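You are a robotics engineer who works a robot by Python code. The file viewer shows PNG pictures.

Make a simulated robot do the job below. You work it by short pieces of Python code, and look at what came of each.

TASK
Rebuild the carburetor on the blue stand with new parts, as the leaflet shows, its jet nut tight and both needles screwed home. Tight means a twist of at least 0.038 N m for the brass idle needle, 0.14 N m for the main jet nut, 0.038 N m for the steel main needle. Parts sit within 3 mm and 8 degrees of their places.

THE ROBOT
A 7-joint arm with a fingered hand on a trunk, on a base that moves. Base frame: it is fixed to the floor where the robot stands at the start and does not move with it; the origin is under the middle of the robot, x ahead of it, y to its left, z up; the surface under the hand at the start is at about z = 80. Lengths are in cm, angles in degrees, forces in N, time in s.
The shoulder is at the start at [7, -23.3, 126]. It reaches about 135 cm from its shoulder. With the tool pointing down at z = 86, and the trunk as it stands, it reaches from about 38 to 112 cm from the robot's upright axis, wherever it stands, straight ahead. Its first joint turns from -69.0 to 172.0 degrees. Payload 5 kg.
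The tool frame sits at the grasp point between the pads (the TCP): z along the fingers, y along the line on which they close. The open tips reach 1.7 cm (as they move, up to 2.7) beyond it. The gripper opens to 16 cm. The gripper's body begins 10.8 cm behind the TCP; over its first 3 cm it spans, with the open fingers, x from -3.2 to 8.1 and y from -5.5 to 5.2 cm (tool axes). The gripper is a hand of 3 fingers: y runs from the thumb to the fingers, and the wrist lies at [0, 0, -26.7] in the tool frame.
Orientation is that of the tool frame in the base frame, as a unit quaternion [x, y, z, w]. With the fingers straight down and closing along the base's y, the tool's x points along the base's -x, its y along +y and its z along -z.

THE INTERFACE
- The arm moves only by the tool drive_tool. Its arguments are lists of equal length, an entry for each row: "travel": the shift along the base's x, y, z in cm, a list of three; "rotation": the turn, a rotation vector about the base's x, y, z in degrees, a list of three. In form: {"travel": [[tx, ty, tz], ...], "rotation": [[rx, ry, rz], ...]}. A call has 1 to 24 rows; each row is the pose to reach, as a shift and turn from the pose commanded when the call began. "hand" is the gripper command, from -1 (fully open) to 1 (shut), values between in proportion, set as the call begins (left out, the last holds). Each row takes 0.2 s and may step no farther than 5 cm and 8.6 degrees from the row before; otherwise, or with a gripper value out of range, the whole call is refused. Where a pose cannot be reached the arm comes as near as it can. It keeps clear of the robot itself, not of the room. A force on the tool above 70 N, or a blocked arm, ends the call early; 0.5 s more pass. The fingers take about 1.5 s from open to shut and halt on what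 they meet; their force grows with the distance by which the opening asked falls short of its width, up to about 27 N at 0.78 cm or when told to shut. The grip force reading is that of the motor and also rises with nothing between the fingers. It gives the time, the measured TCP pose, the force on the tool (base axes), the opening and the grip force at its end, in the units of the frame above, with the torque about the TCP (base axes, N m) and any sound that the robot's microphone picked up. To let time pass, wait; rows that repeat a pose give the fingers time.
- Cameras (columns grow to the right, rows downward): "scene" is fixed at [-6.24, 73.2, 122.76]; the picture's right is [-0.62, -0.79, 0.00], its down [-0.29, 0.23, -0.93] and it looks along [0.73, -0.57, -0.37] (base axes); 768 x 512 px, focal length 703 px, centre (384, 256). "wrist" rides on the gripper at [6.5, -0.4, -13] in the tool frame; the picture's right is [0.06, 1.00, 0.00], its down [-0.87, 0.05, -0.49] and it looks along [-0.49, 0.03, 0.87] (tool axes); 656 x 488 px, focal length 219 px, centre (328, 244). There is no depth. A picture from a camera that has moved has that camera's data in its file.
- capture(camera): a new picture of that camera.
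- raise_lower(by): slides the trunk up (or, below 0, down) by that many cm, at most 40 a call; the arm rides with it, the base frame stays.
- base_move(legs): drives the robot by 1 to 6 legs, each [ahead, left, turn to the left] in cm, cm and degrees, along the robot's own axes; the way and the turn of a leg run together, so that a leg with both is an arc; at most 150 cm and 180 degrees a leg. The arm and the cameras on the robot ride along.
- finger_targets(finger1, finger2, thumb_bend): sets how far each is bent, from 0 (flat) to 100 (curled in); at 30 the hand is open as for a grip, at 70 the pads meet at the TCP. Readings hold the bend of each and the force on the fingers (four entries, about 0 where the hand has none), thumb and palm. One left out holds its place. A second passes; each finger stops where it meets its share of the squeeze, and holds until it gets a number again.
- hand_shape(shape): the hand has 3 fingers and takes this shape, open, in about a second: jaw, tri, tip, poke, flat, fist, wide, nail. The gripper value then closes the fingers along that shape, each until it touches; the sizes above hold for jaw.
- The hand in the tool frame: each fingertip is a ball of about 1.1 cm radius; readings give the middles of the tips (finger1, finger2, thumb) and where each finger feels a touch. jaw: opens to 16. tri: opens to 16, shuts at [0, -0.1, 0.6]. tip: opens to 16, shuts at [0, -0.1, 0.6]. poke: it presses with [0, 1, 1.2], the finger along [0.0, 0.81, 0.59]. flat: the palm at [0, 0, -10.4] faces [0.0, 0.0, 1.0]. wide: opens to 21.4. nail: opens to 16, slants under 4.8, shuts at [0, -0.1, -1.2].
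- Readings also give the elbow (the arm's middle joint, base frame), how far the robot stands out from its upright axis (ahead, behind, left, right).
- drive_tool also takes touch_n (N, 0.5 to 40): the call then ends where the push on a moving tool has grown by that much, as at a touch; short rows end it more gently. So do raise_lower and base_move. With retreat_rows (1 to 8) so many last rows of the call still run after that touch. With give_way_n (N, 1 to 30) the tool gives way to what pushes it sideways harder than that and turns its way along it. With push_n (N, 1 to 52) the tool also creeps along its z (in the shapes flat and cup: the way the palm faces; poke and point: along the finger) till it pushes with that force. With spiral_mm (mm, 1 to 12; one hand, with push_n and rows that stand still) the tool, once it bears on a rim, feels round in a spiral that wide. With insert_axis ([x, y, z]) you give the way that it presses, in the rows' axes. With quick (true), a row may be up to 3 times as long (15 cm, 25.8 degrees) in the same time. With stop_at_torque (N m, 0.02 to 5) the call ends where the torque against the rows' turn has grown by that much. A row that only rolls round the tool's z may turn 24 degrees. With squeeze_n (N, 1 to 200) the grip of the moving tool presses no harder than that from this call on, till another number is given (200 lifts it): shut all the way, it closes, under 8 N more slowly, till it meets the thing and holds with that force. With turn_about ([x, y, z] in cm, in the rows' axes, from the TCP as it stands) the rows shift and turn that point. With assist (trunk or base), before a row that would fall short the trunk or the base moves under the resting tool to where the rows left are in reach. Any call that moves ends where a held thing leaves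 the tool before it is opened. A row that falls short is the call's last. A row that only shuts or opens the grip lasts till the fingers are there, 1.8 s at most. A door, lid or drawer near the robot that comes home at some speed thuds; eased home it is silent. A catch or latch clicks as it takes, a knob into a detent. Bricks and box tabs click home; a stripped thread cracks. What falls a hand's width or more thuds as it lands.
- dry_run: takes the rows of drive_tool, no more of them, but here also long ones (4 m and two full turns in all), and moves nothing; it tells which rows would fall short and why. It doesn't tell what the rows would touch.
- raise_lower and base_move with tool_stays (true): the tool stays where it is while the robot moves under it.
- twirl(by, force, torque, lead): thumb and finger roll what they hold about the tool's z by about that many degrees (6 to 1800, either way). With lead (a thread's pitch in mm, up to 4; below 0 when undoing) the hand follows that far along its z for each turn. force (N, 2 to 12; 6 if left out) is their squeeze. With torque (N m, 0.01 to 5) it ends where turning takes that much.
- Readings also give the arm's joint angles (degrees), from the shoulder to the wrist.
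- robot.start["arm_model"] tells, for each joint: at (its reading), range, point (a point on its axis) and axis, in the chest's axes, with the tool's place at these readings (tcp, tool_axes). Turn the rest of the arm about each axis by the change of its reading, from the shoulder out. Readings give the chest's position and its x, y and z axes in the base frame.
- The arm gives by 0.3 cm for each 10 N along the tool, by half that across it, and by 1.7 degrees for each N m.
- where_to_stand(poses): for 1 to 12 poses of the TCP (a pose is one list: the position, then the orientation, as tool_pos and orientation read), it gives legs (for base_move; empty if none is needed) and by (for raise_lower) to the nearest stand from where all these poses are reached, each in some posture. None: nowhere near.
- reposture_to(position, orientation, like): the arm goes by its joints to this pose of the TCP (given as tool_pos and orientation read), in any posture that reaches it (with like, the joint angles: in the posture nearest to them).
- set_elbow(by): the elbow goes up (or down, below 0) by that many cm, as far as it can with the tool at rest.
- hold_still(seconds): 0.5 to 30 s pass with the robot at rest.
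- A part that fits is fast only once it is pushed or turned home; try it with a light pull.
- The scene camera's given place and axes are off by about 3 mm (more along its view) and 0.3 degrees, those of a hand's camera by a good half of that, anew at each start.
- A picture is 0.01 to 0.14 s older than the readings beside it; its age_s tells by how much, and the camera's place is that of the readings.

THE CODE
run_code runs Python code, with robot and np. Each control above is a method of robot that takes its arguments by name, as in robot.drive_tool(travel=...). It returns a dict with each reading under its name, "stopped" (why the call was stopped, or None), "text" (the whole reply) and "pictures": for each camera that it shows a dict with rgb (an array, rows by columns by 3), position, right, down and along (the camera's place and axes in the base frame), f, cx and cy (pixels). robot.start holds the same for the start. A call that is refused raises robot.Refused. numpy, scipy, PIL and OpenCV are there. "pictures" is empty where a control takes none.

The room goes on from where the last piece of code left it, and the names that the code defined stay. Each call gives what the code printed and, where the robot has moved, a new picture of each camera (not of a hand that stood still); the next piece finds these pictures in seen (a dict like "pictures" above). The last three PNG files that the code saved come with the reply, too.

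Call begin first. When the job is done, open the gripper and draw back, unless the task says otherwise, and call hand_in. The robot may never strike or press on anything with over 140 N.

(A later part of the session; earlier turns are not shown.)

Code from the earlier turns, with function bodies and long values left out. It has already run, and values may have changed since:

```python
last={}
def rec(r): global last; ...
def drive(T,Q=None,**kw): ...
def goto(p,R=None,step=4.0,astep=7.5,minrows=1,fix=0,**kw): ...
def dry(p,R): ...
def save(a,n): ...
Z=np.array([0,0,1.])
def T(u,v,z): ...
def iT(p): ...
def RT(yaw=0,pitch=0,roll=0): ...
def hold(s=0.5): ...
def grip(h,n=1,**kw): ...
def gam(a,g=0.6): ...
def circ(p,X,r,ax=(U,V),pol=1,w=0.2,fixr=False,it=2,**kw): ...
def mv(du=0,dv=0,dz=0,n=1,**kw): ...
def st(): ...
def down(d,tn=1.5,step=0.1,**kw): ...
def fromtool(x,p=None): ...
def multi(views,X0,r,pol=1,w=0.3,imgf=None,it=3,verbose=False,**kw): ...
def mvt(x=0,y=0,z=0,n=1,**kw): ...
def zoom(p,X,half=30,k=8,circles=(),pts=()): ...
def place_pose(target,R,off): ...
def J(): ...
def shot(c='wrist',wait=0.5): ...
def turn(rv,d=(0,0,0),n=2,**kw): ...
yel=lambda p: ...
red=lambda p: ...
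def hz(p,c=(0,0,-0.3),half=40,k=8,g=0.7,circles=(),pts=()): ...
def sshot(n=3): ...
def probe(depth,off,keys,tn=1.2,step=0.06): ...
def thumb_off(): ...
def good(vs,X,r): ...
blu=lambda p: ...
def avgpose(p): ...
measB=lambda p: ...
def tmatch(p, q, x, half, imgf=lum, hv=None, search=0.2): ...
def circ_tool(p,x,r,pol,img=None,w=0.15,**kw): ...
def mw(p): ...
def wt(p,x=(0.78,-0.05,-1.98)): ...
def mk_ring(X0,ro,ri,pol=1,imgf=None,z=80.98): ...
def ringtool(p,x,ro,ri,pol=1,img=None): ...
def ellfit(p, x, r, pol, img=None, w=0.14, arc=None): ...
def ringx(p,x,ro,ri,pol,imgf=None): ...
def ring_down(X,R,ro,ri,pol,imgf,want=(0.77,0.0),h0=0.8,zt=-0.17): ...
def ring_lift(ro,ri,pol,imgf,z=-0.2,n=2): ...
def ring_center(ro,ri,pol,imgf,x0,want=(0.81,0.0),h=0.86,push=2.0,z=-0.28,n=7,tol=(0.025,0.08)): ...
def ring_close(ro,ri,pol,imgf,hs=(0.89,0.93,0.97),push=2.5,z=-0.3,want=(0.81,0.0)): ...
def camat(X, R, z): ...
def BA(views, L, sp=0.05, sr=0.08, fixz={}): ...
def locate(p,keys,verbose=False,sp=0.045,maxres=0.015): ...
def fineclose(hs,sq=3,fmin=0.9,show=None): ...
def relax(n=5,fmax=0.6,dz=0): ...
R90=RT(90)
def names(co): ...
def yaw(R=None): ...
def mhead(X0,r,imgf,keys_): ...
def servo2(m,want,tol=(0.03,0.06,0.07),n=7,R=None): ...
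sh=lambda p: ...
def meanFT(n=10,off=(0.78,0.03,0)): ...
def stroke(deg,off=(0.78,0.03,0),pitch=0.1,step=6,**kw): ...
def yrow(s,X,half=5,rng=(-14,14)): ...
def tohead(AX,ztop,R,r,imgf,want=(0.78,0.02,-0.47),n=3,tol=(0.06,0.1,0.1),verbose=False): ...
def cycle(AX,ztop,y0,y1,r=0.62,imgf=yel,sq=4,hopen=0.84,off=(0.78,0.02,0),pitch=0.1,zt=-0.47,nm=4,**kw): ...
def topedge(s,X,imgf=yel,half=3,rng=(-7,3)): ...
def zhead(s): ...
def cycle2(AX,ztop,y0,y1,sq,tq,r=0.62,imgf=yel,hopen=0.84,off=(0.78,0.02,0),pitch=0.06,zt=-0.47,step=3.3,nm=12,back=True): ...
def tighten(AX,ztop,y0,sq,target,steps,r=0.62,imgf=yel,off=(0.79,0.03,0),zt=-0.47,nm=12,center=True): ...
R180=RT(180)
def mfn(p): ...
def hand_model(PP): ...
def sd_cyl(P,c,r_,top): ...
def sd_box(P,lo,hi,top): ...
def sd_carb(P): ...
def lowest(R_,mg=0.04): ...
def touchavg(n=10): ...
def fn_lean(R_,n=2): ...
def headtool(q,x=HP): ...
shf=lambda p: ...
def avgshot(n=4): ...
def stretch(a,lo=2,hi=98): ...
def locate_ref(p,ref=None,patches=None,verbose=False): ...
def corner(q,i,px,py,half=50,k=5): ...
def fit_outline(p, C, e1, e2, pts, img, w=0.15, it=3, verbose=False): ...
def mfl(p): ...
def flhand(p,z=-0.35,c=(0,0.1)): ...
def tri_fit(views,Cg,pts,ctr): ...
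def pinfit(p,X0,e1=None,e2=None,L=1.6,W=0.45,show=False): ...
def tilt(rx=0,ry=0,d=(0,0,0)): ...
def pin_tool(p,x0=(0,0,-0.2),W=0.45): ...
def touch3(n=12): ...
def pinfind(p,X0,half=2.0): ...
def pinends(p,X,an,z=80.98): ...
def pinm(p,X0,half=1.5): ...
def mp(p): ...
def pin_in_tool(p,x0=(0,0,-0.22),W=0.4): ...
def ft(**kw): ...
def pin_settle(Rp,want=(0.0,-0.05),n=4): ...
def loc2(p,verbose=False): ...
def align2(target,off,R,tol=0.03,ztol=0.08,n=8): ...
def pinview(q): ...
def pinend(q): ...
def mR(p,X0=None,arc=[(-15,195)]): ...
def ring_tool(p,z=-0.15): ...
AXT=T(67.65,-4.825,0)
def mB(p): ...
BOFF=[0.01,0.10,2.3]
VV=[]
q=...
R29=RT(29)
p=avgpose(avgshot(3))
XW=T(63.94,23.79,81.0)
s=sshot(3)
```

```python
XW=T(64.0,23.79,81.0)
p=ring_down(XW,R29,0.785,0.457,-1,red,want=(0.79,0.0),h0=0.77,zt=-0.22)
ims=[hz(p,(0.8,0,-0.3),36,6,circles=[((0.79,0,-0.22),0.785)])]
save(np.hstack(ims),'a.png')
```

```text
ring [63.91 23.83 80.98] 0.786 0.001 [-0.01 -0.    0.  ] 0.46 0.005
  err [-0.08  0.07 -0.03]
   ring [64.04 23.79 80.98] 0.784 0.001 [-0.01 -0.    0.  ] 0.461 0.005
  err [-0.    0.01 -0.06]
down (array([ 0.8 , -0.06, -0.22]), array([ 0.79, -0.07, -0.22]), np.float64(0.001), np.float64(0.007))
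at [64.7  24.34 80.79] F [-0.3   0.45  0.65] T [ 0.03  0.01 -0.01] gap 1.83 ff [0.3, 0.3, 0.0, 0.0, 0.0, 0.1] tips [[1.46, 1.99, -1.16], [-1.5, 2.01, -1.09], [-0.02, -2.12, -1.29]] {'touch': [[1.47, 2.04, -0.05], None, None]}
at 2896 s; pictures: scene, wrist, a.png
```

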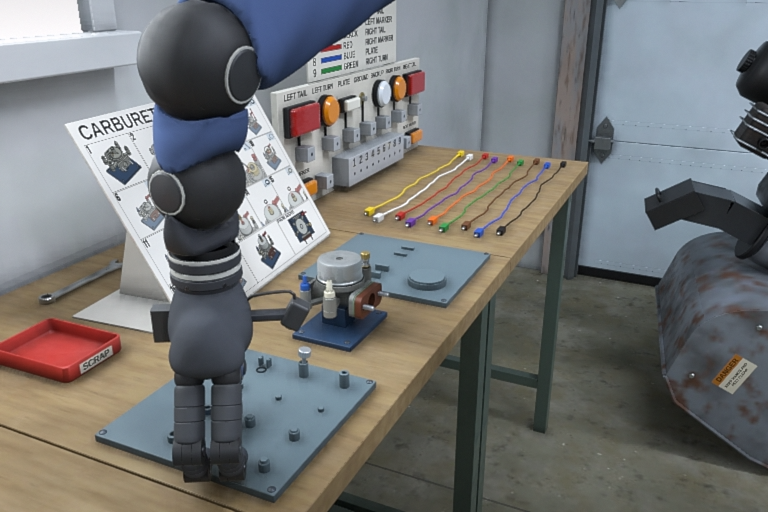

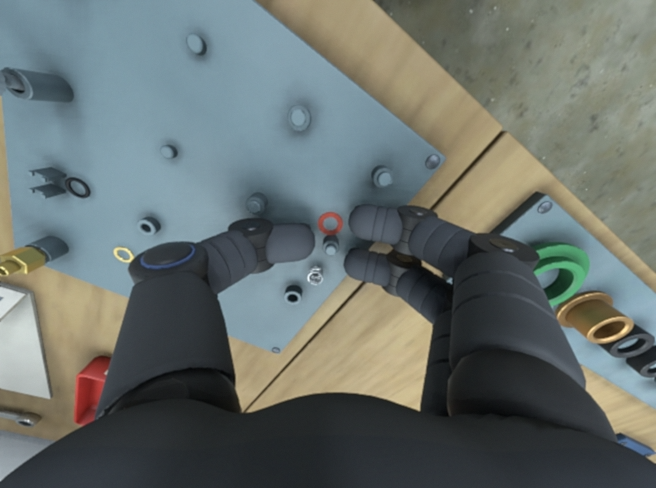

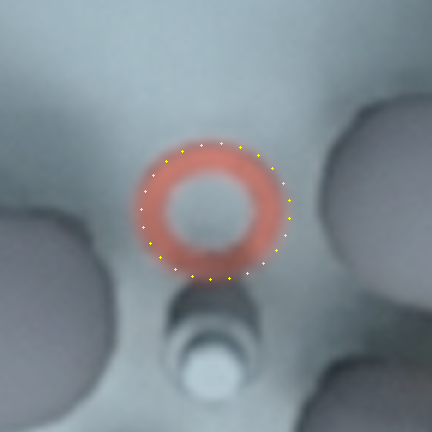

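```python
ims=[]
for h in [0.815,0.86,0.88,0.895,0.908]:
    grip(h,n=2,squeeze_n=4);hold(0.5);print(h,end=' ');st()
    tc=last.get('touch') or [None]*3
    if last['mean force'][2]<1.0 and h<0.87:
        r=down(0.3,tn=1.3,step=0.04);hold(0.5);print('    ',end='');st()
    p=shot();print('      ',ringx(p,(0.79,0,-0.22),0.785,0.457,-1,red));ims.append(hz(p,(0.8,0,-0.3),30,5))
    ff=last['finger forces']
    if h>0.87 and ff[0]>1.5 and ff[4]>1.5: break
save(np.hstack(ims),'a.png')
```

```text
0.815 at [64.71 24.33 80.79] F [0.47 0.03 0.31] T [ 0.03  0.01 -0.01] gap 1.45 ff [0.4, 0.1, 0.0, 0.0, 0.0, 0.0] tips [[1.53, 1.74, -1.06], [-1.42, 1.86, -1.09], [0.01, -1.93, -1.28]] {'touch': [[1.51, 1.82, -0.14], None, None]}
    at [64.71 24.3  80.76] F [ 0.16 -0.05  0.51] T [0. 0. 0.] gap 1.48 ff [0.2, 0.3, 0.0, 0.0, 0.0, 0.0] tips [[1.48, 1.69, -1.24], [-1.52, 1.77, -1.2], [0.01, -1.93, -1.28]] {'touch': [None, [-1.5, 1.81, -0.15], None]}
       (array([ 0.77, -0.03, -0.22]), array([ 0.76, -0.03, -0.22]), np.float64(0.001), np.float64(0.006))
0.86 at [64.7  24.31 80.77] F [-0.38  0.31  0.19] T [-0.02 -0.01  0.01] gap 1.11 ff [0.1, 0.3, 0.0, 0.1, 0.3, 0.0] tips [[1.51, 1.63, -1.19], [-1.51, 1.63, -1.23], [0.02, -1.67, -1.33]] {'touch': [None, [-1.5, 1.6, -0.14], None]}
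    at [64.63 24.23 80.73] F [-0.25  0.25  0.48] T [ 0.   -0.01 -0.03] gap 1.21 ff [0.1, 0.1, 0.0, 0.0, 0.2, 0.0] tips [[1.51, 1.63, -1.19], [-1.51, 1.63, -1.23], [-0.05, -1.86, -1.33]] 
       (array([ 0.74, -0.01, -0.22]), array([ 0.73, -0.01, -0.22]), np.float64(0.011), np.float64(0.006))
0.88 at [64.63 24.23 80.75] F [-0.   -0.16  1.06] T [-0.01  0.04 -0.01] gap 0.91 ff [0.7, 0.1, 0.0, 0.0, 0.1, 0.0] tips [[1.49, 1.53, -1.14], [-1.47, 1.51, -1.19], [-0.04, -1.63, -1.28]] {'touch': [[1.46, 1.52, -0.15], None, None]}
       (array([ 0.71,  0.02, -0.22]), array([ 0.7 ,  0.03, -0.22]), np.float64(0.001), np.float64(0.006))
0.895 at [64.62 24.23 80.74] F [ 0.05 -0.26  0.9 ] T [ 0.    0.01 -0.01] gap 0.87 ff [0.3, 0.5, 0.0, 0.0, 0.2, 0.1] tips [[1.47, 1.33, -1.12], [-1.47, 1.51, -1.19], [-0.04, -1.63, -1.28]] {'touch': [None, [-1.53, 1.49, -0.11], None]}
       (array([ 0.71, -0.03, -0.22]), array([ 0.7 , -0.03, -0.22]), np.float64(0.0), np.float64(0.006))
0.908 at [64.6  24.23 80.74] F [0.34 1.23 2.47] T [ 0.03  0.05 -0.02] gap 0.75 ff [2.5, 0.3, 0.0, 0.1, 0.9, 0.1] tips [[1.44, 1.39, -1.21], [-1.48, 1.44, -1.21], [-0.03, -1.63, -1.36]] {'touch': [[1.44, 1.24, -0.15], [-1.53, 1.45, -0.12], [0.56, -0.91, -0.21]]}
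       (array([ 0.7 , -0.02, -0.22]), array([ 0.69, -0.02, -0.22]), np.float64(0.012), np.float64(0.006))
at 2909 s; pictures: scene, wrist, a.png
```

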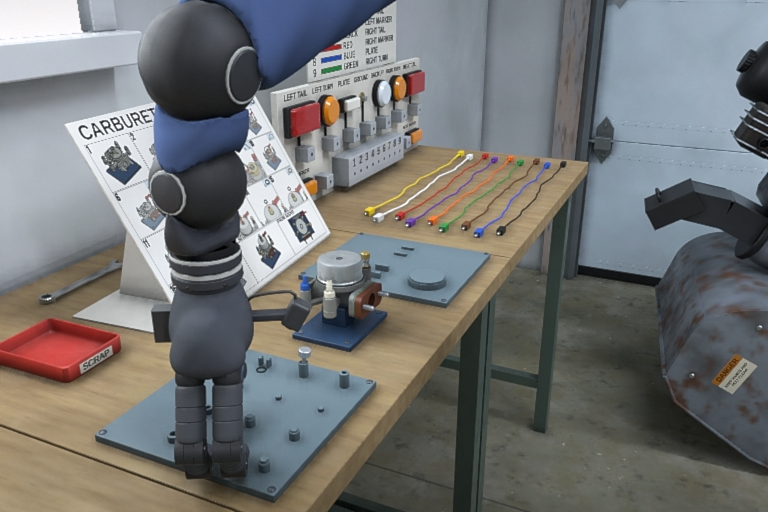

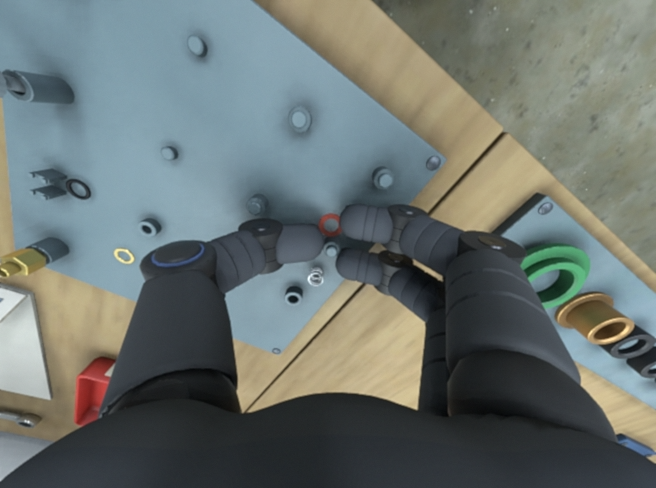

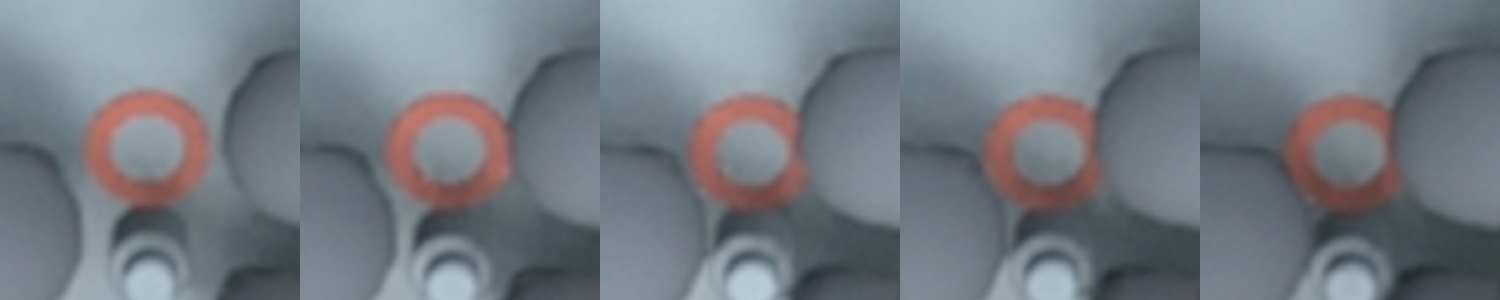

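```python
grip(0.85,n=2);mv(dz=0.2)
for it in range(5):
    p=shot();x=ringx(p,(0.75,0,-0.05),0.785,0.457,-1,red)[0];e=x[:2]-np.array([0.80+0.075,-0.05]);print(x)
    mvt(e[0]+0.075,e[1],0) if False else None
    break
def wash_settle(ro,ri,imgf,want=(0.80,-0.05),zt=-0.22,n=6,F=1.0):
    for it in range(n):
        for k in range(3):
            r=down(0.5,tn=1.5,step=0.04);hold(0.6)
            if last['mean force'][2]>F: break
        p=shot();x=ringx(p,(want[0],want[1],zt),ro,ri,-1,imgf)[0];print('down',x.round(3),end=' ');st()
        e=x[:2]-np.array(want)
        if abs(e[0])<0.035 and abs(e[1])<0.09: return p
        if it<n-1: mv(dz=0.2);mvt(e[0],e[1],0)
    return p
mvt(-0.1,0.03,0)
p=wash_settle(0.785,0.457,red)
ims=[]
for h in [0.89,0.905,0.915]:
    grip(h,n=2,squeeze_n=4);hold(0.5);print(h,end=' ');st()
    p=shot();print('      ',ringx(p,(0.79,0,-0.22),0.785,0.457,-1,red));ims.append(hz(p,(0.8,0,-0.3),30,5))
    ff=last['finger forces']
    if ff[0]>1.5 and ff[4]>1.5: break
save(np.hstack(ims),'a.png')
```

```text
[ 0.68  0.01 -0.05]
down [ 0.82  0.04 -0.22] at [64.71 24.1  80.71] F [-0.21  0.05  1.57] T [0.01 0.06 0.03] gap 1.22 ff [1.5, 0.0, 0.0, 0.0, 0.0, 0.0] tips [[1.51, 1.6, -1.14], [-1.5, 1.68, -1.23], [-0.06, -1.74, -1.35]] {'touch': [[1.52, 1.73, -0.12], None, None]}
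0.89 at [64.73 24.09 80.71] F [-0.05 -0.25  0.95] T [0.02 0.01 0.  ] gap 0.87 ff [1.0, 0.3, 0.1, 0.0, 0.0, 0.1] tips [[1.57, 1.56, -1.22], [-1.52, 1.48, -1.21], [0.04, -1.63, -1.29]] {'touch': [[1.48, 1.46, -0.06], [-1.48, 1.47, -0.13], None]}
       (array([ 0.83, -0.02, -0.22]), array([ 0.82, -0.02, -0.22]), np.float64(0.01), np.float64(0.006))
0.905 at [64.73 24.1  80.71] F [0.02 0.59 1.32] T [ 0.    0.02 -0.01] gap 0.8 ff [1.4, 0.0, 0.0, 0.0, 0.3, 0.0] tips [[1.57, 1.56, -1.22], [-1.53, 1.42, -1.22], [-0.06, -1.6, -1.26]] {'touch': [[1.42, 1.35, -0.04], None, None]}
       (array([ 0.84, -0.02, -0.22]), array([ 0.83, -0.02, -0.22]), np.float64(0.011), np.float64(0.006))
0.915 at [64.73 24.1  80.71] F [-0.12  0.45  1.55] T [ 0.01 -0.    0.  ] gap 0.77 ff [1.7, 0.1, 0.0, 0.0, 0.6, 0.1] tips [[1.54, 1.44, -1.21], [-1.53, 1.42, -1.22], [-0.06, -1.6, -1.26]] {'touch': [[1.27, 1.2, -0.21], None, [0.65, -0.83, -0.17]]}
       (array([ 0.84, -0.04, -0.22]), array([ 0.83, -0.04, -0.22]), np.float64(0.011), np.float64(0.014))
at 2923 s; pictures: scene, wrist, a.png
```

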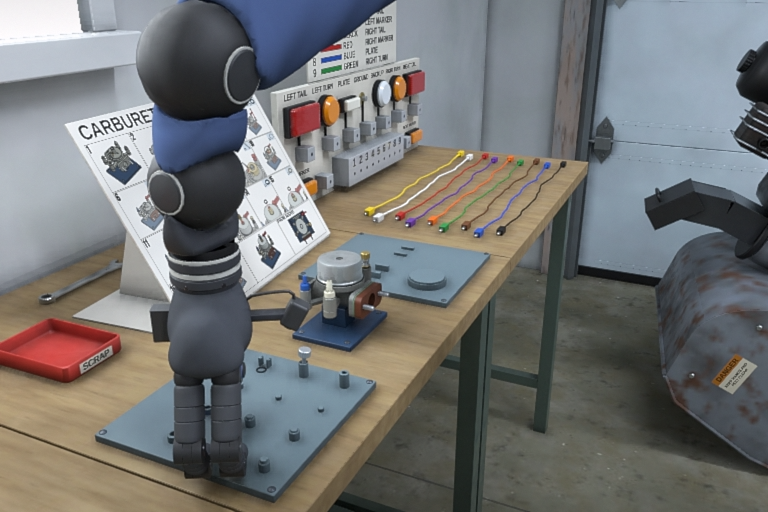

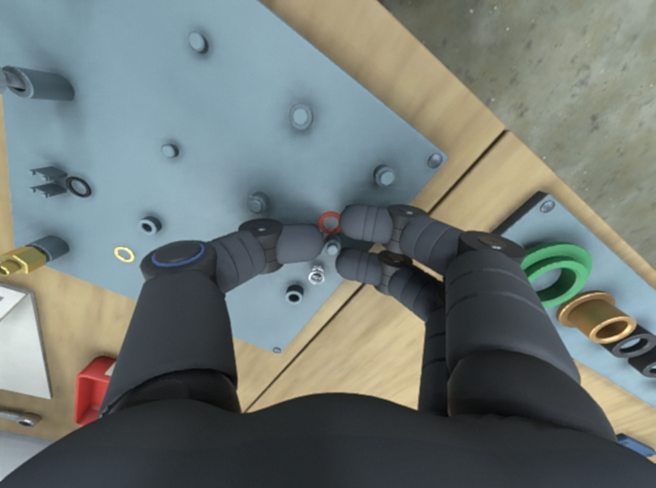

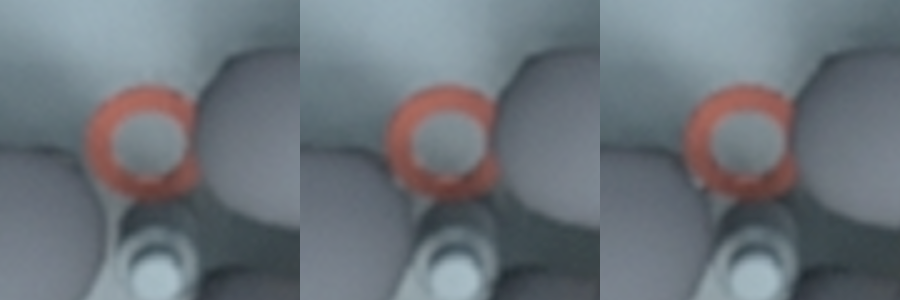

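```python
grip(0.932,n=2,squeeze_n=4);hold(0.7);st()
ims=ring_lift(0.785,0.457,-1,red,z=-0.22,n=3)
save(np.hstack(ims),'a.png')
```

```text
at [64.73 24.1  80.7 ] F [-0.12  0.63  1.03] T [0.01 0.04 0.  ] gap 0.73 ff [3.2, 0.1, 0.1, 0.1, 2.0, 0.1] tips [[1.54, 1.44, -1.21], [-1.57, 1.28, -1.28], [-0.06, -1.6, -1.26]] {'touch': [[1.07, 1.05, -0.27], None, [0.72, -0.78, -0.13]]}
None (array([ 0.85, -0.02, -0.22]), array([ 0.84, -0.03, -0.22]), np.float64(0.014), np.float64(0.006))
at [64.83 24.14 81.14] F [-0.04 -0.32  0.45] T [ 0.02 -0.    0.  ] gap 0.73 ff [2.0, 0.0, 0.1, 0.1, 2.0, 0.0] tips [[1.54, 1.44, -1.21], [-1.57, 1.28, -1.28], [-0.06, -1.6, -1.26]] {'touch': [[1.03, 0.67, -0.34], None, [0.73, -0.67, -0.15]]}
None (array([ 0.84, -0.03, -0.22]), array([ 0.84, -0.03, -0.22]), np.float64(0.013), np.float64(0.006))
at [64.74 24.23 81.47] F [0.23 0.06 0.03] T [0.03 0.05 0.01] gap 0.73 ff [2.0, 0.0, 0.0, 0.0, 2.0, 0.0] tips [[1.54, 1.44, -1.21], [-1.57, 1.28, -1.28], [-0.06, -1.6, -1.26]] {'touch': [[0.96, 0.67, -0.18], None, [0.72, -0.63, -0.19]]}
None (array([ 0.84, -0.04, -0.22]), array([ 0.84, -0.01, -0.22]), np.float64(0.021), np.float64(0.006))
at [64.76 24.37 81.92] F [-0.39  0.44 -0.15] T [-0.   -0.01 -0.01] gap 0.73 ff [2.0, 0.0, 0.0, 0.0, 2.0, 0.0] tips [[1.54, 1.44, -1.21], [-1.57, 1.28, -1.28], [-0.06, -1.6, -1.26]] {'touch': [[0.85, 0.66, -0.21], None, [0.68, -0.64, -0.28]]}
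at 2929 s; pictures: scene, wrist, a.png
```

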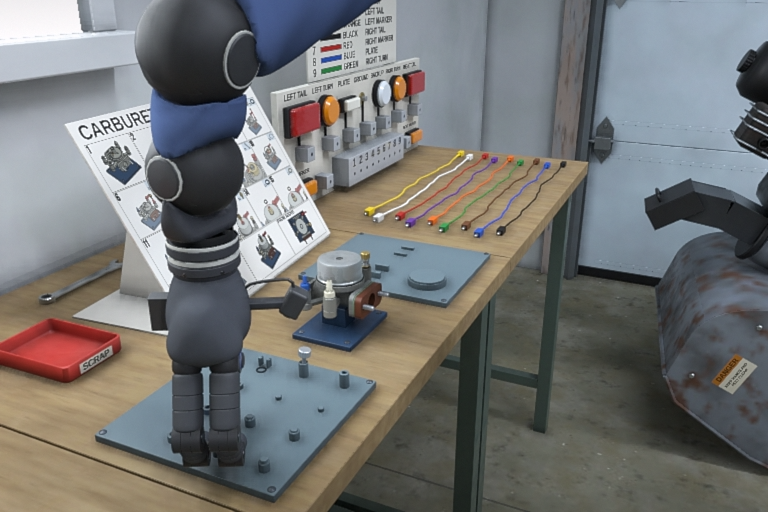

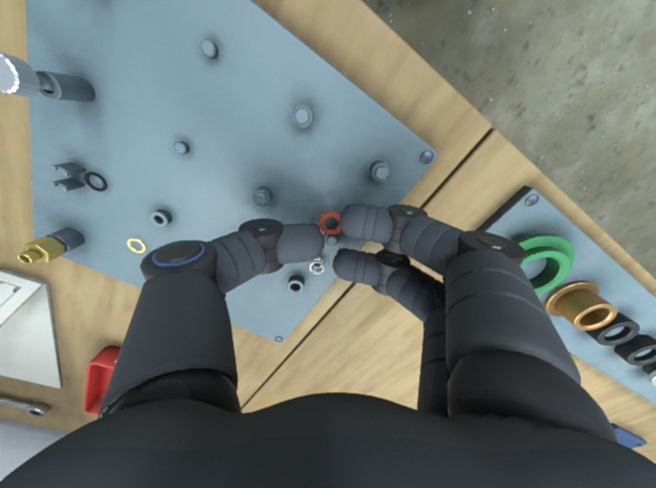

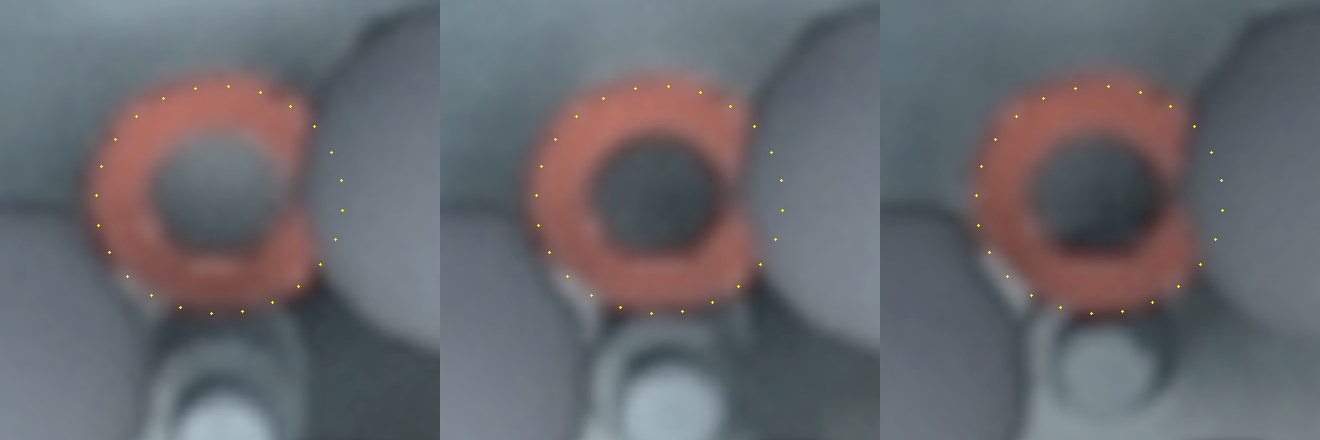

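```python
hold(4);st();p=shot();print(ringx(p,(0.84,0,-0.22),0.785,0.457,-1,red))
if 1<last['finger forces'][0]<3:
    goto(T(64.7,24.3,91.5),R29,step=1.0);st()
    WOFF=[0.845,-0.03,-0.22];HOLE=AXT+Z*89.9
    goto(place_pose(HOLE+Z*1.6,R29,WOFF),R29,step=1.3);st()
    p=avgshot(3);q=locate(p,['ihead','wtop'],verbose=True);print(ringx(q,(0.84,0,-0.22),0.785,0.457,-1,red))
    print(circ(q,HOLE,0.425,pol=1,w=0.25,it=3))
    save(gam(zoom(q,HOLE,110,4,circles=[(HOLE,0.425)]),0.9),'a.png')
```

```text
at [64.76 24.37 81.92] F [ 0.   -0.06  0.24] T [ 0.01 -0.03 -0.07] gap 0.73 ff [2.0, 0.0, 0.0, 0.1, 2.1, 0.1] tips [[1.54, 1.44, -1.21], [-1.57, 1.28, -1.28], [-0.06, -1.6, -1.26]] {'touch': [[0.88, 0.66, -0.21], None, [0.72, -0.66, -0.23]]}
(array([ 0.84, -0.04, -0.22]), array([ 0.85, -0.02, -0.22]), np.float64(0.013), np.float64(0.006))
at [64.72 24.16 91.48] F [-0.01 -0.67  0.4 ] T [-0.   -0.02  0.01] gap 0.73 ff [2.0, 0.1, 0.0, 0.1, 1.9, 0.0] tips [[1.54, 1.44, -1.21], [-1.57, 1.28, -1.28], [-0.06, -1.6, -1.26]] {'touch': [[0.86, 0.71, -0.26], None, [0.74, -0.69, -0.13]]}
at [68.33 -4.42 91.41] F [ 0.17 -0.54 -0.5 ] T [ 0.01 -0.03  0.02] gap 0.73 ff [2.0, 0.0, 0.1, 0.0, 2.0, 0.1] tips [[1.54, 1.44, -1.21], [-1.57, 1.28, -1.28], [-0.06, -1.6, -1.26]] {'touch': [[0.85, 0.7, -0.23], None, [0.69, -0.7, -0.19]]}
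    ihead [-0.056, 0.156, 0.0] 0.633 0.02 48
    wtop [0.03, -0.037, 0.0] 0.092 0.007 25
(array([ 0.82, -0.05, -0.22]), array([ 0.87, -0.  , -0.22]), np.float64(0.013), np.float64(0.006))
(array([62.42, 26.41, 89.9 ]), np.float64(0.449811086924428), np.float64(0.008891298576075566), 43)
at 2942 s; pictures: scene, wrist, a.png
```

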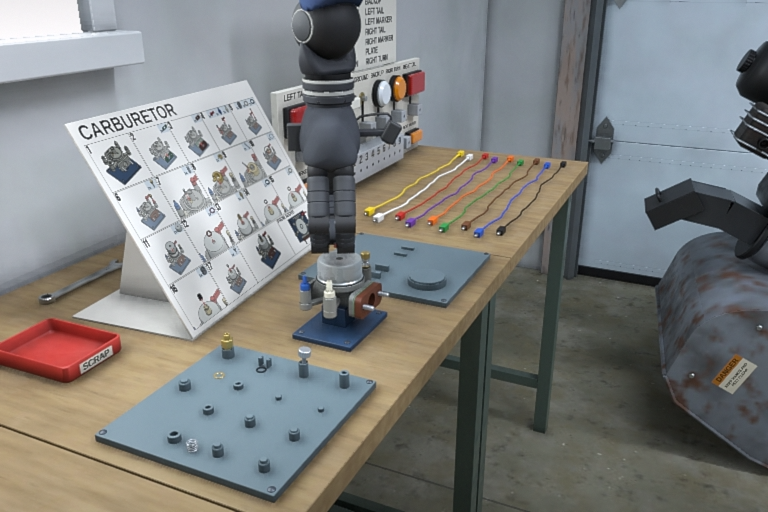

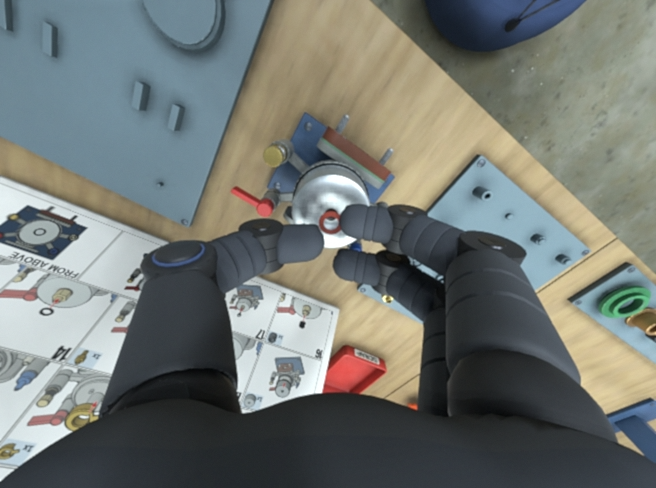

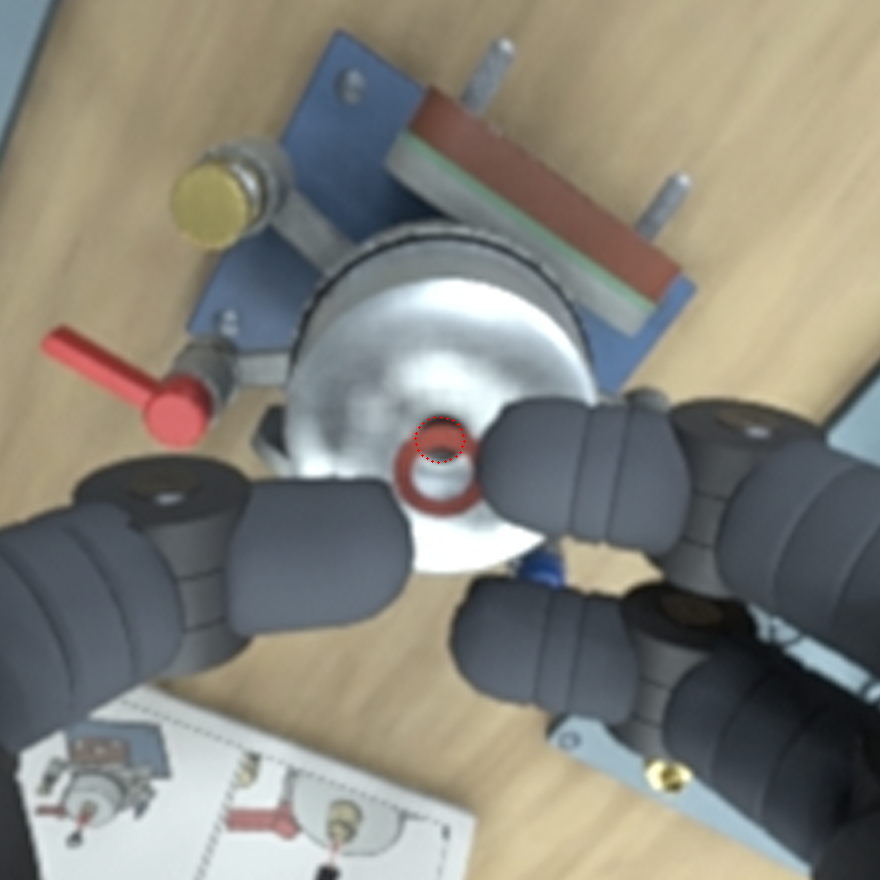

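```python
goto(place_pose(HOLE+Z*0.55,R29,WOFF),R29,step=0.3,touch_n=1.5)
r=down(0.9,tn=1.0,step=0.04);hold(0.5);st()
p=avgshot(4);q=avgpose(p);print(iT(fromtool(WOFF,q)),ringx(q,(0.84,0,-0.22),0.785,0.457,-1,red))
save(hz(q,(0.84,0,-0.22),24,16,g=0.8,circles=[(WOFF,0.457)]),'a.png')
```

```text
at [68.29 -4.37 89.83] F [0.22 0.28 1.31] T [-0.04 -0.03 -0.02] gap 0.73 ff [3.3, 0.0, 0.0, 0.0, 3.0, 0.1] tips [[1.54, 1.44, -1.21], [-1.57, 1.28, -1.28], [0.04, -1.45, -1.31]] {'touch': [[1.14, 0.88, -0.23], None, [0.65, -0.91, -0.32]]}
[67.56 -4.79 90.03] (array([ 0.83, -0.02, -0.22]), array([ 0.81, -0.02, -0.22]), np.float64(0.026), np.float64(0.011))
at 2947 s; pictures: scene, wrist, a.png
```

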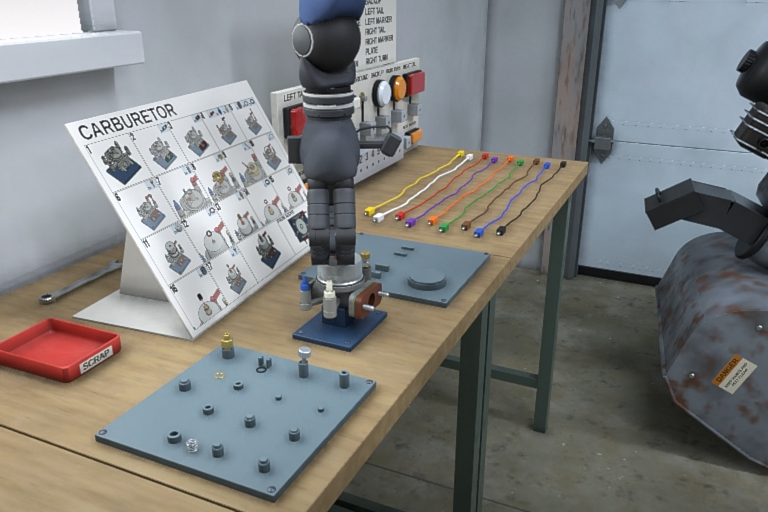

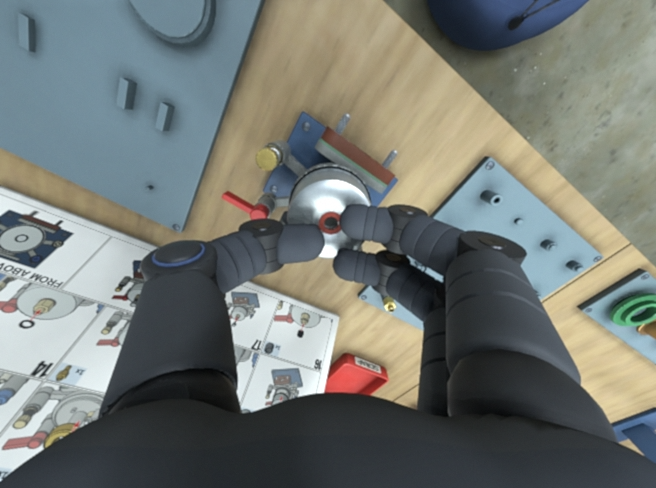

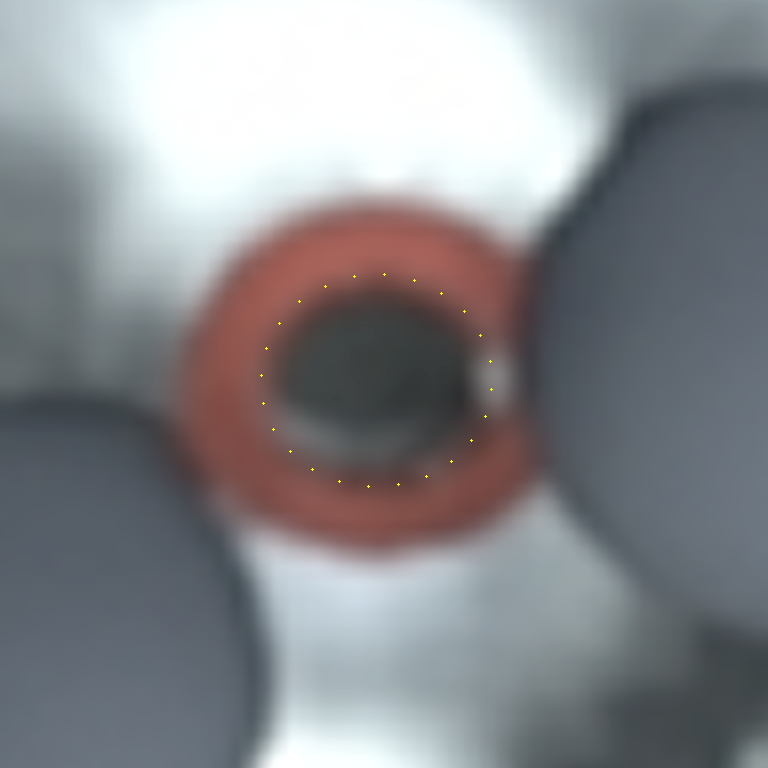

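```python
mv(dz=0.3);mvt(-1.45,0,0,n=3);q=avgpose(avgshot(4));st()
Xh,rr,res,n=circ(q,AXT+Z*89.92,0.425,pol=1,w=0.25,it=3);print(iT(Xh),rr,res,n)
dd=AXT+Z*89.92-Xh;RF3=dict(q);RF3['position']=q['position']+dd;RF3['tool']=(q['tool'][0]+dd,q['tool'][1])
PATCH3=[(T(66.65,-10.04,88.75),0.95,yel),(T(70.83,-9.0,87.8),0.95,red),(T(70.83,-11.3,87.8),0.8,red),(T(63.5,-7.4,86.0),0.9,red),(T(63.5,-2.3,86.0),0.9,red)]
def mkloc(RF_,P_): return lambda p,verbose=False: locate_ref(p,RF_,P_,verbose)
loc3=mkloc(RF3,PATCH3)
def align3(loc,target,off,R,tol=0.03,ztol=0.08,n=8):
    for i in range(n):
        q=loc(avgshot(2));o=off(q) if callable(off) else off;d=iT(np.array(target)-fromtool(o,q))
        print('  err',d.round(3).tolist(),q['nlm'],round(q['res'],2),'yaw',round(yaw(),1),last['finger forces'])
        if np.hypot(d[0],d[1])<tol and abs(d[2])<ztol: break
        if i==n-1: break
        rv=iT((R*q['tool'][1].inv()).as_rotvec(degrees=True))
        if np.linalg.norm(rv)<0.4: rv=(0,0,0)
        r=turn(rv,d,n=max(1,int(np.linalg.norm(d)/0.3)),**({'touch_n':1.5} if d[2]<-0.1 else {}))
        if r['stopped']: break
    return q,d
x=ringx(q,(0.84,0,-0.22),0.785,0.457,-1,red);print(x)
save(gam(zoom(RF3,HOLE,60,6,circles=[(AXT+Z*89.92,0.425)]),0.9),'a.png')
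WOFF=[(x[0][0]+x[1][0])/2,(x[0][1]+x[1][1])/2,-0.22]
q,d=align3(loc3,AXT+Z*90.17,WOFF,R29,tol=0.03,n=8);loc3(avgshot(2),True)
save(hz(q,(0.84,0,-0.22),24,16,g=0.8,circles=[(WOFF,0.457)]),'b.png')
```

```text
at [69.61 -3.52 90.17] F [0.41 0.44 0.05] T [0.01 0.02 0.02] gap 0.73 ff [2.0, 0.0, 0.0, 0.0, 2.0, 0.0] tips [[1.54, 1.44, -1.21], [-1.57, 1.28, -1.28], [0.04, -1.45, -1.31]] {'touch': [[0.86, 0.65, -0.18], None, [0.71, -0.62, -0.21]]}
[67.68 -4.79 89.92] 0.4311538474146921 0.008518277369051284 48
(array([ 0.85, -0.02, -0.22]), array([ 0.83, -0.02, -0.22]), np.float64(0.026), np.float64(0.014))
  err [-1.247, -0.77, -0.173] 5 0.07 yaw 28.9 [2.0, 0.0, 0.0, 0.0, 2.1, 0.0]
  err [0.004, -0.056, -0.133] 5 1.54 yaw 28.9 [2.0, 0.0, 0.0, 0.0, 1.9, 0.1]
stopped: stopped in row 1: the force on the tool changed by as much as was aske
     [-0.02  0.09] 0.932
     [-0.15 -0.01] 0.873
     [0.   0.13] 0.994
     [0.03 0.12] 0.932
     [0.03 0.06] 0.922
at 2953 s; pictures: scene, wrist, a.png, b.png
```

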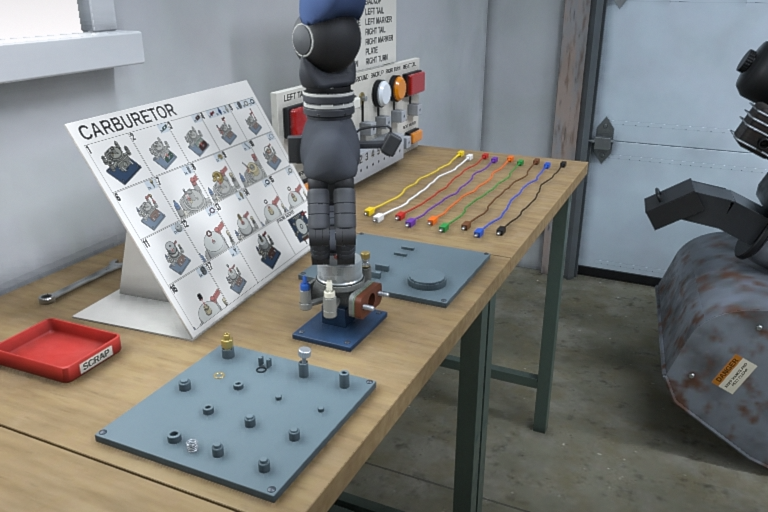

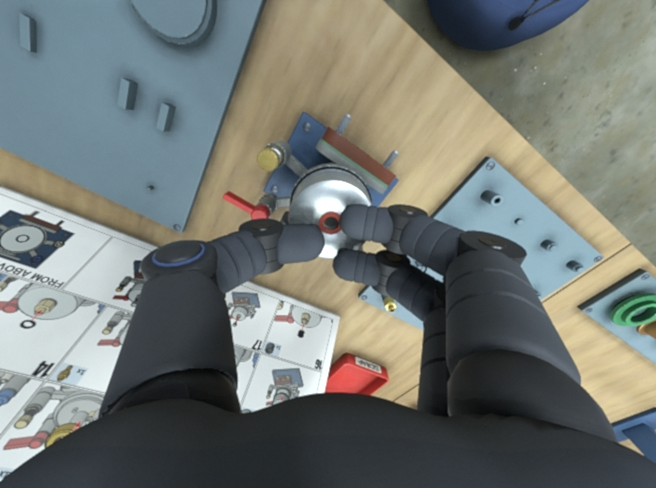

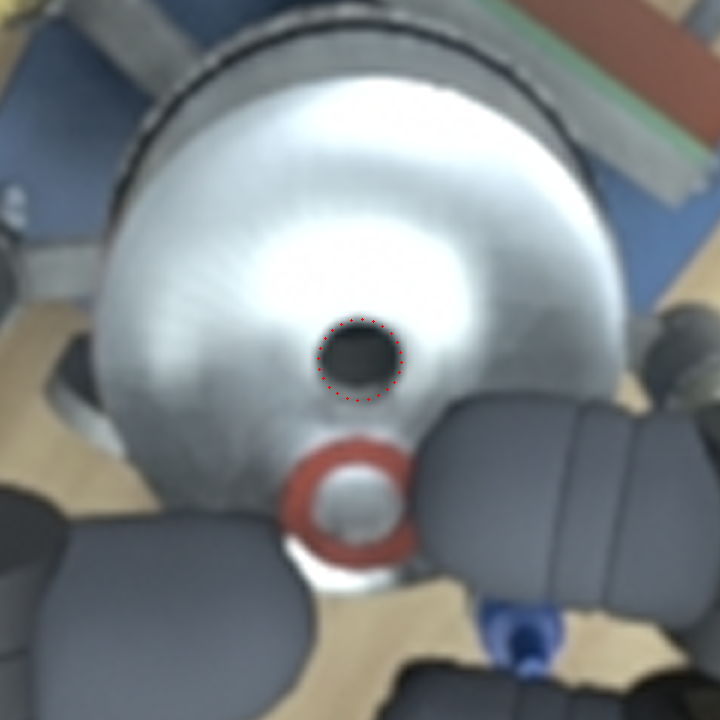

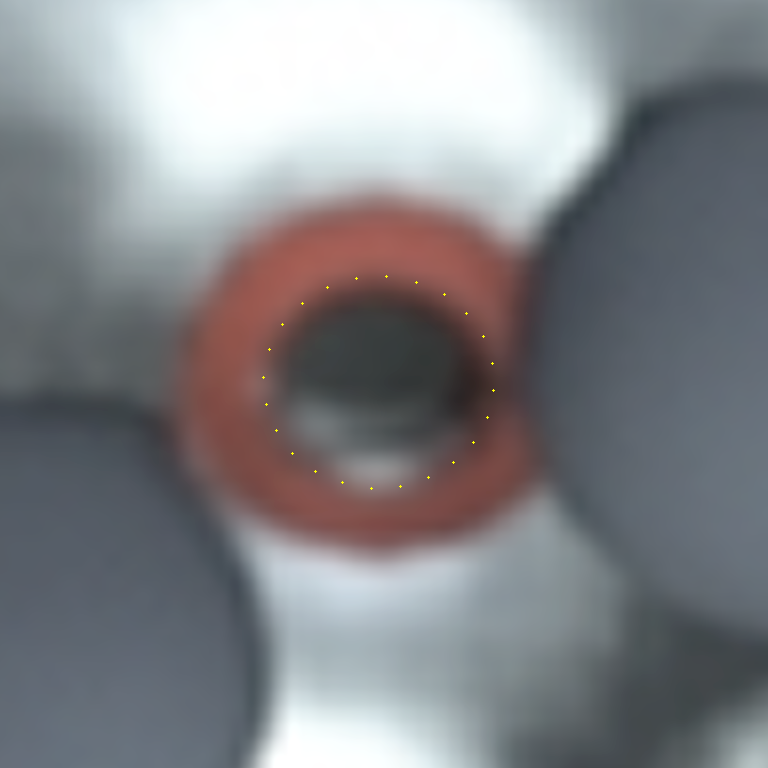

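```python
PATCH3=[PATCH3[i] for i in (0,2,3,4)];loc3=mkloc(RF3,PATCH3)
q=loc3(avgshot(3),True);print(iT(fromtool(WOFF,q)-AXT),q['res']);st()
mv(dz=0.12)
q,d=align3(loc3,AXT+Z*90.16,WOFF,R29,tol=0.025,ztol=0.07,n=8)
r=down(0.3,tn=0.8,step=0.03);q=loc3(avgshot(4));print(iT(fromtool(WOFF,q)-AXT).round(3),q['res']);st()
save(hz(q,(0.84,0,-0.22),24,16,g=0.8,circles=[(WOFF,0.457)]),'b.png')
```

```text
[-0.03  0.09] 0.933
     [0.   0.13] 0.994
     [0.03 0.12] 0.932
     [0.03 0.06] 0.922
[-0.03 -0.   90.17] 0.8402500068019663
at [68.41 -4.39 89.92] F [-0.1  -0.19  0.57] T [ 0.06  0.06 -0.03] gap 0.73 ff [2.4, 0.1, 0.0, 0.1, 2.2, 0.0] tips [[1.54, 1.44, -1.21], [-1.57, 1.28, -1.28], [0.04, -1.45, -1.31]] {'touch': [[1.07, 0.76, -0.23], None, [0.75, -0.81, -0.22]]}
  err [-0.023, 0.011, -0.159] 4 0.82 yaw 28.9 [2.0, 0.0, 0.0, 0.0, 2.0, 0.0]
  err [0.012, 0.049, -0.024] 4 0.69 yaw 28.9 [2.0, 0.1, 0.0, 0.1, 2.0, 0.0]
  err [-0.01, -0.023, -0.002] 4 0.95 yaw 28.9 [2.9, 0.0, 0.2, 0.0, 2.6, 0.1]
[-0.01  0.04 90.15] 0.8478188381558311
at [68.41 -4.38 89.85] F [0.59 0.09 0.31] T [-0.04 -0.03  0.01] gap 0.73 ff [2.7, 0.0, 0.1, 0.0, 2.4, 0.1] tips [[1.54, 1.44, -1.21], [-1.57, 1.28, -1.28], [0.04, -1.45, -1.31]] {'touch': [[0.97, 0.81, -0.17], None, [0.63, -0.82, -0.24]]}
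at 2958 s; pictures: scene, wrist, b.png
```

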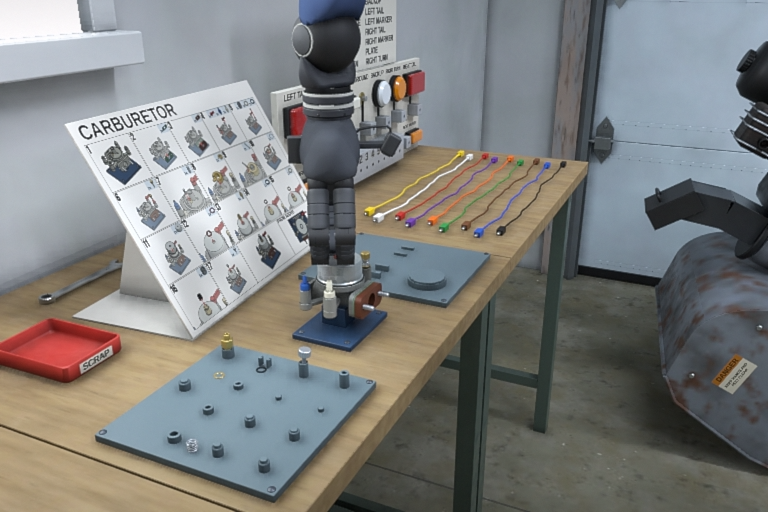

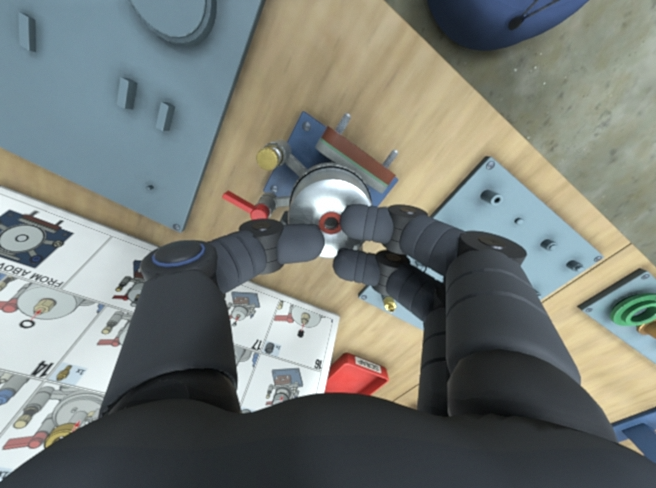

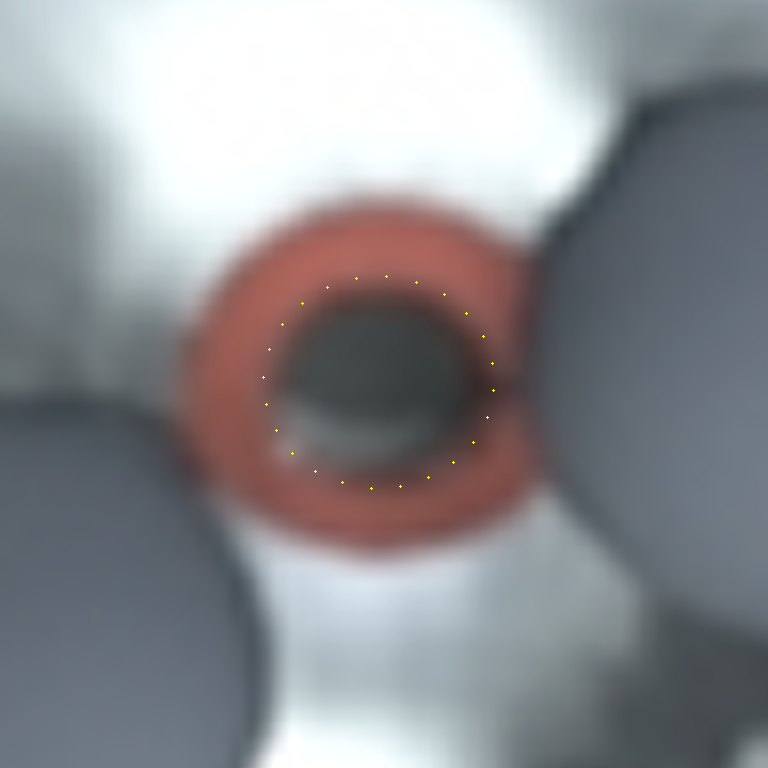

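```python
r=drive([Z*0.02,Z*0.05],hand=0.85);hold(0.5);st();mv(dz=0.6,n=3);mv(dz=2,n=2)
goto(camat(AXT,R90,93),R90,step=1.5,astep=6);q=locate(avgshot(4),['ihead','wtop'],verbose=True)
for z in (90.1,):
    a=circ(q,AXT+Z*z,0.785,pol=-1,w=0.25,it=3,img=red(q));b=circ(q,AXT+Z*z,0.457,pol=1,w=0.2,it=3,img=red(q));c=circ(q,AXT+Z*89.8,2.78,pol=-1,w=0.25,it=3,n=72)
    for t in (a,b,c): print(iT(t[0]-AXT).round(3),round(t[1],3),round(t[2],3))
save(gam(zoom(q,AXT+Z*90,30,14),0.8),'a.png')
```

```text
at [68.41 -4.38 89.83] F [0.38 0.37 0.22] T [0. 0. 0.] gap 1.21 ff [0.4, 0.0, 0.1, 0.1, 0.3, 0.0] tips [[1.56, 1.78, -1.27], [-1.41, 1.64, -1.18], [0.02, -1.77, -1.3]] {'touch': [[1.48, 1.67, -0.17], None, None]}
    ihead [-0.057, -0.014, 0.0] 0.616 0.011 48
    wtop [-0.032, -0.077, 0.0] 0.146 0.002 48
[-0.03  0.01 90.1 ] 0.755 0.012
[-0.05  0.02 90.1 ] 0.44 0.01
[ 0.    0.01 89.8 ] 2.755 0.012
at 2964 s; pictures: scene, wrist, a.png
```

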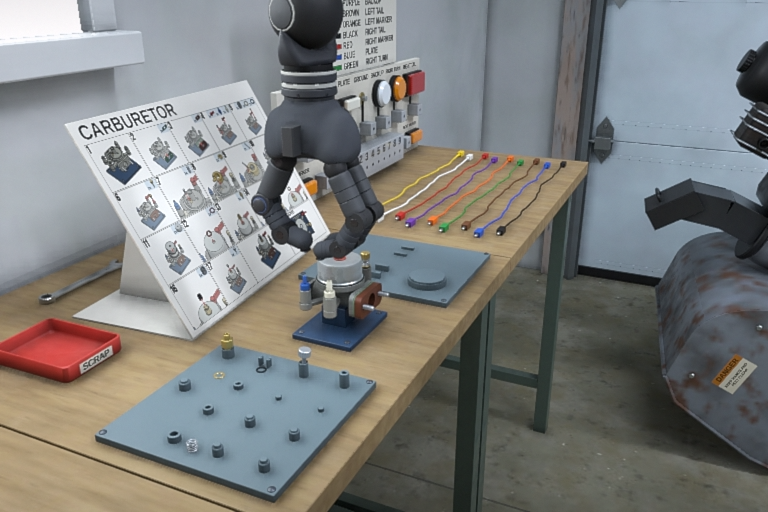

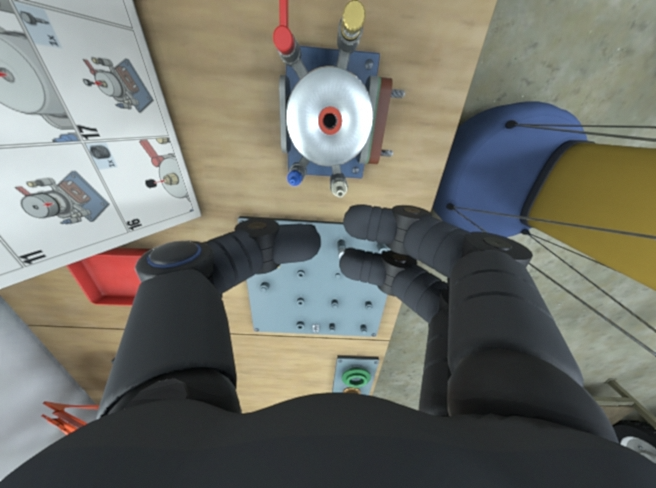

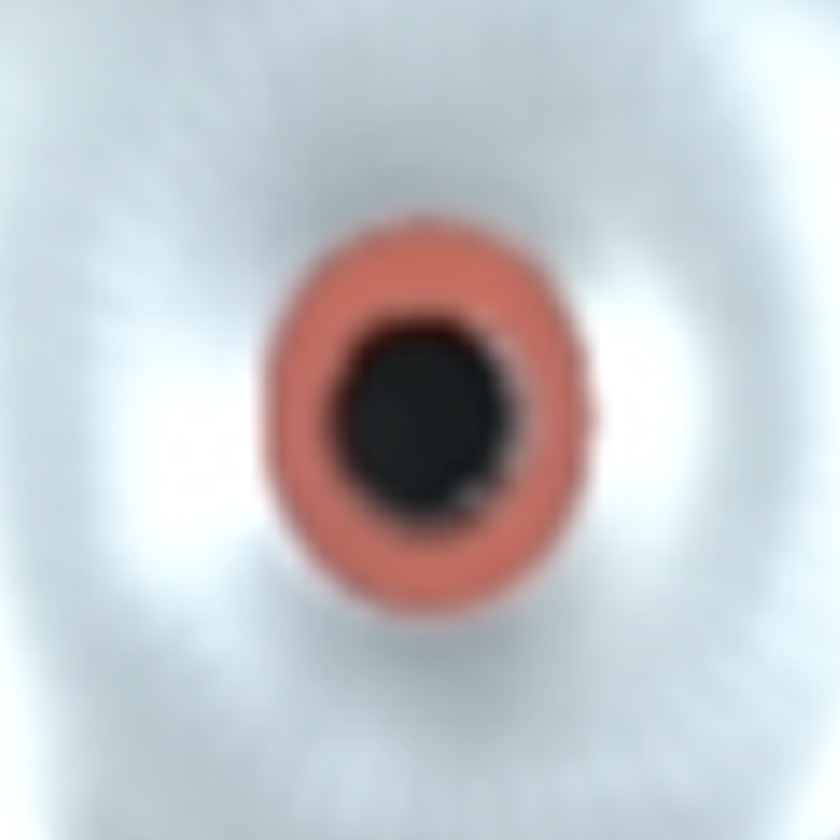

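```python
XN=T(75.45,8.9,83.25)
VN=[]
goto(T(70,6,93),R90,step=2.5);goto(T(69,8.9,92),R180,step=2.5,astep=7)
for (u,v,z) in [(69,8.9,87),(74,8.9,87.5),(71,14,87),(71,3.8,92)]:
    if v<5: goto(T(71,12,92),R180,step=2.5)
    goto(T(u,v,z),R180,step=2);VN.append(avgpose(avgshot(4)))
goto(T(71,3.8,96),R180,step=2.5)
s=sshot(6)
save(np.hstack([gam(zoom(p,XN,30,7),0.8) for p in VN]),'a.png');save(np.hstack([gam(zoom(s,XN-Z*0.5,22,18),0.8),gam(zoom(s,T(65.03,8.85,83),22,18),0.8)]),'b.png')
```

```text
at 2978 s; pictures: scene, wrist, a.png, b.png
```

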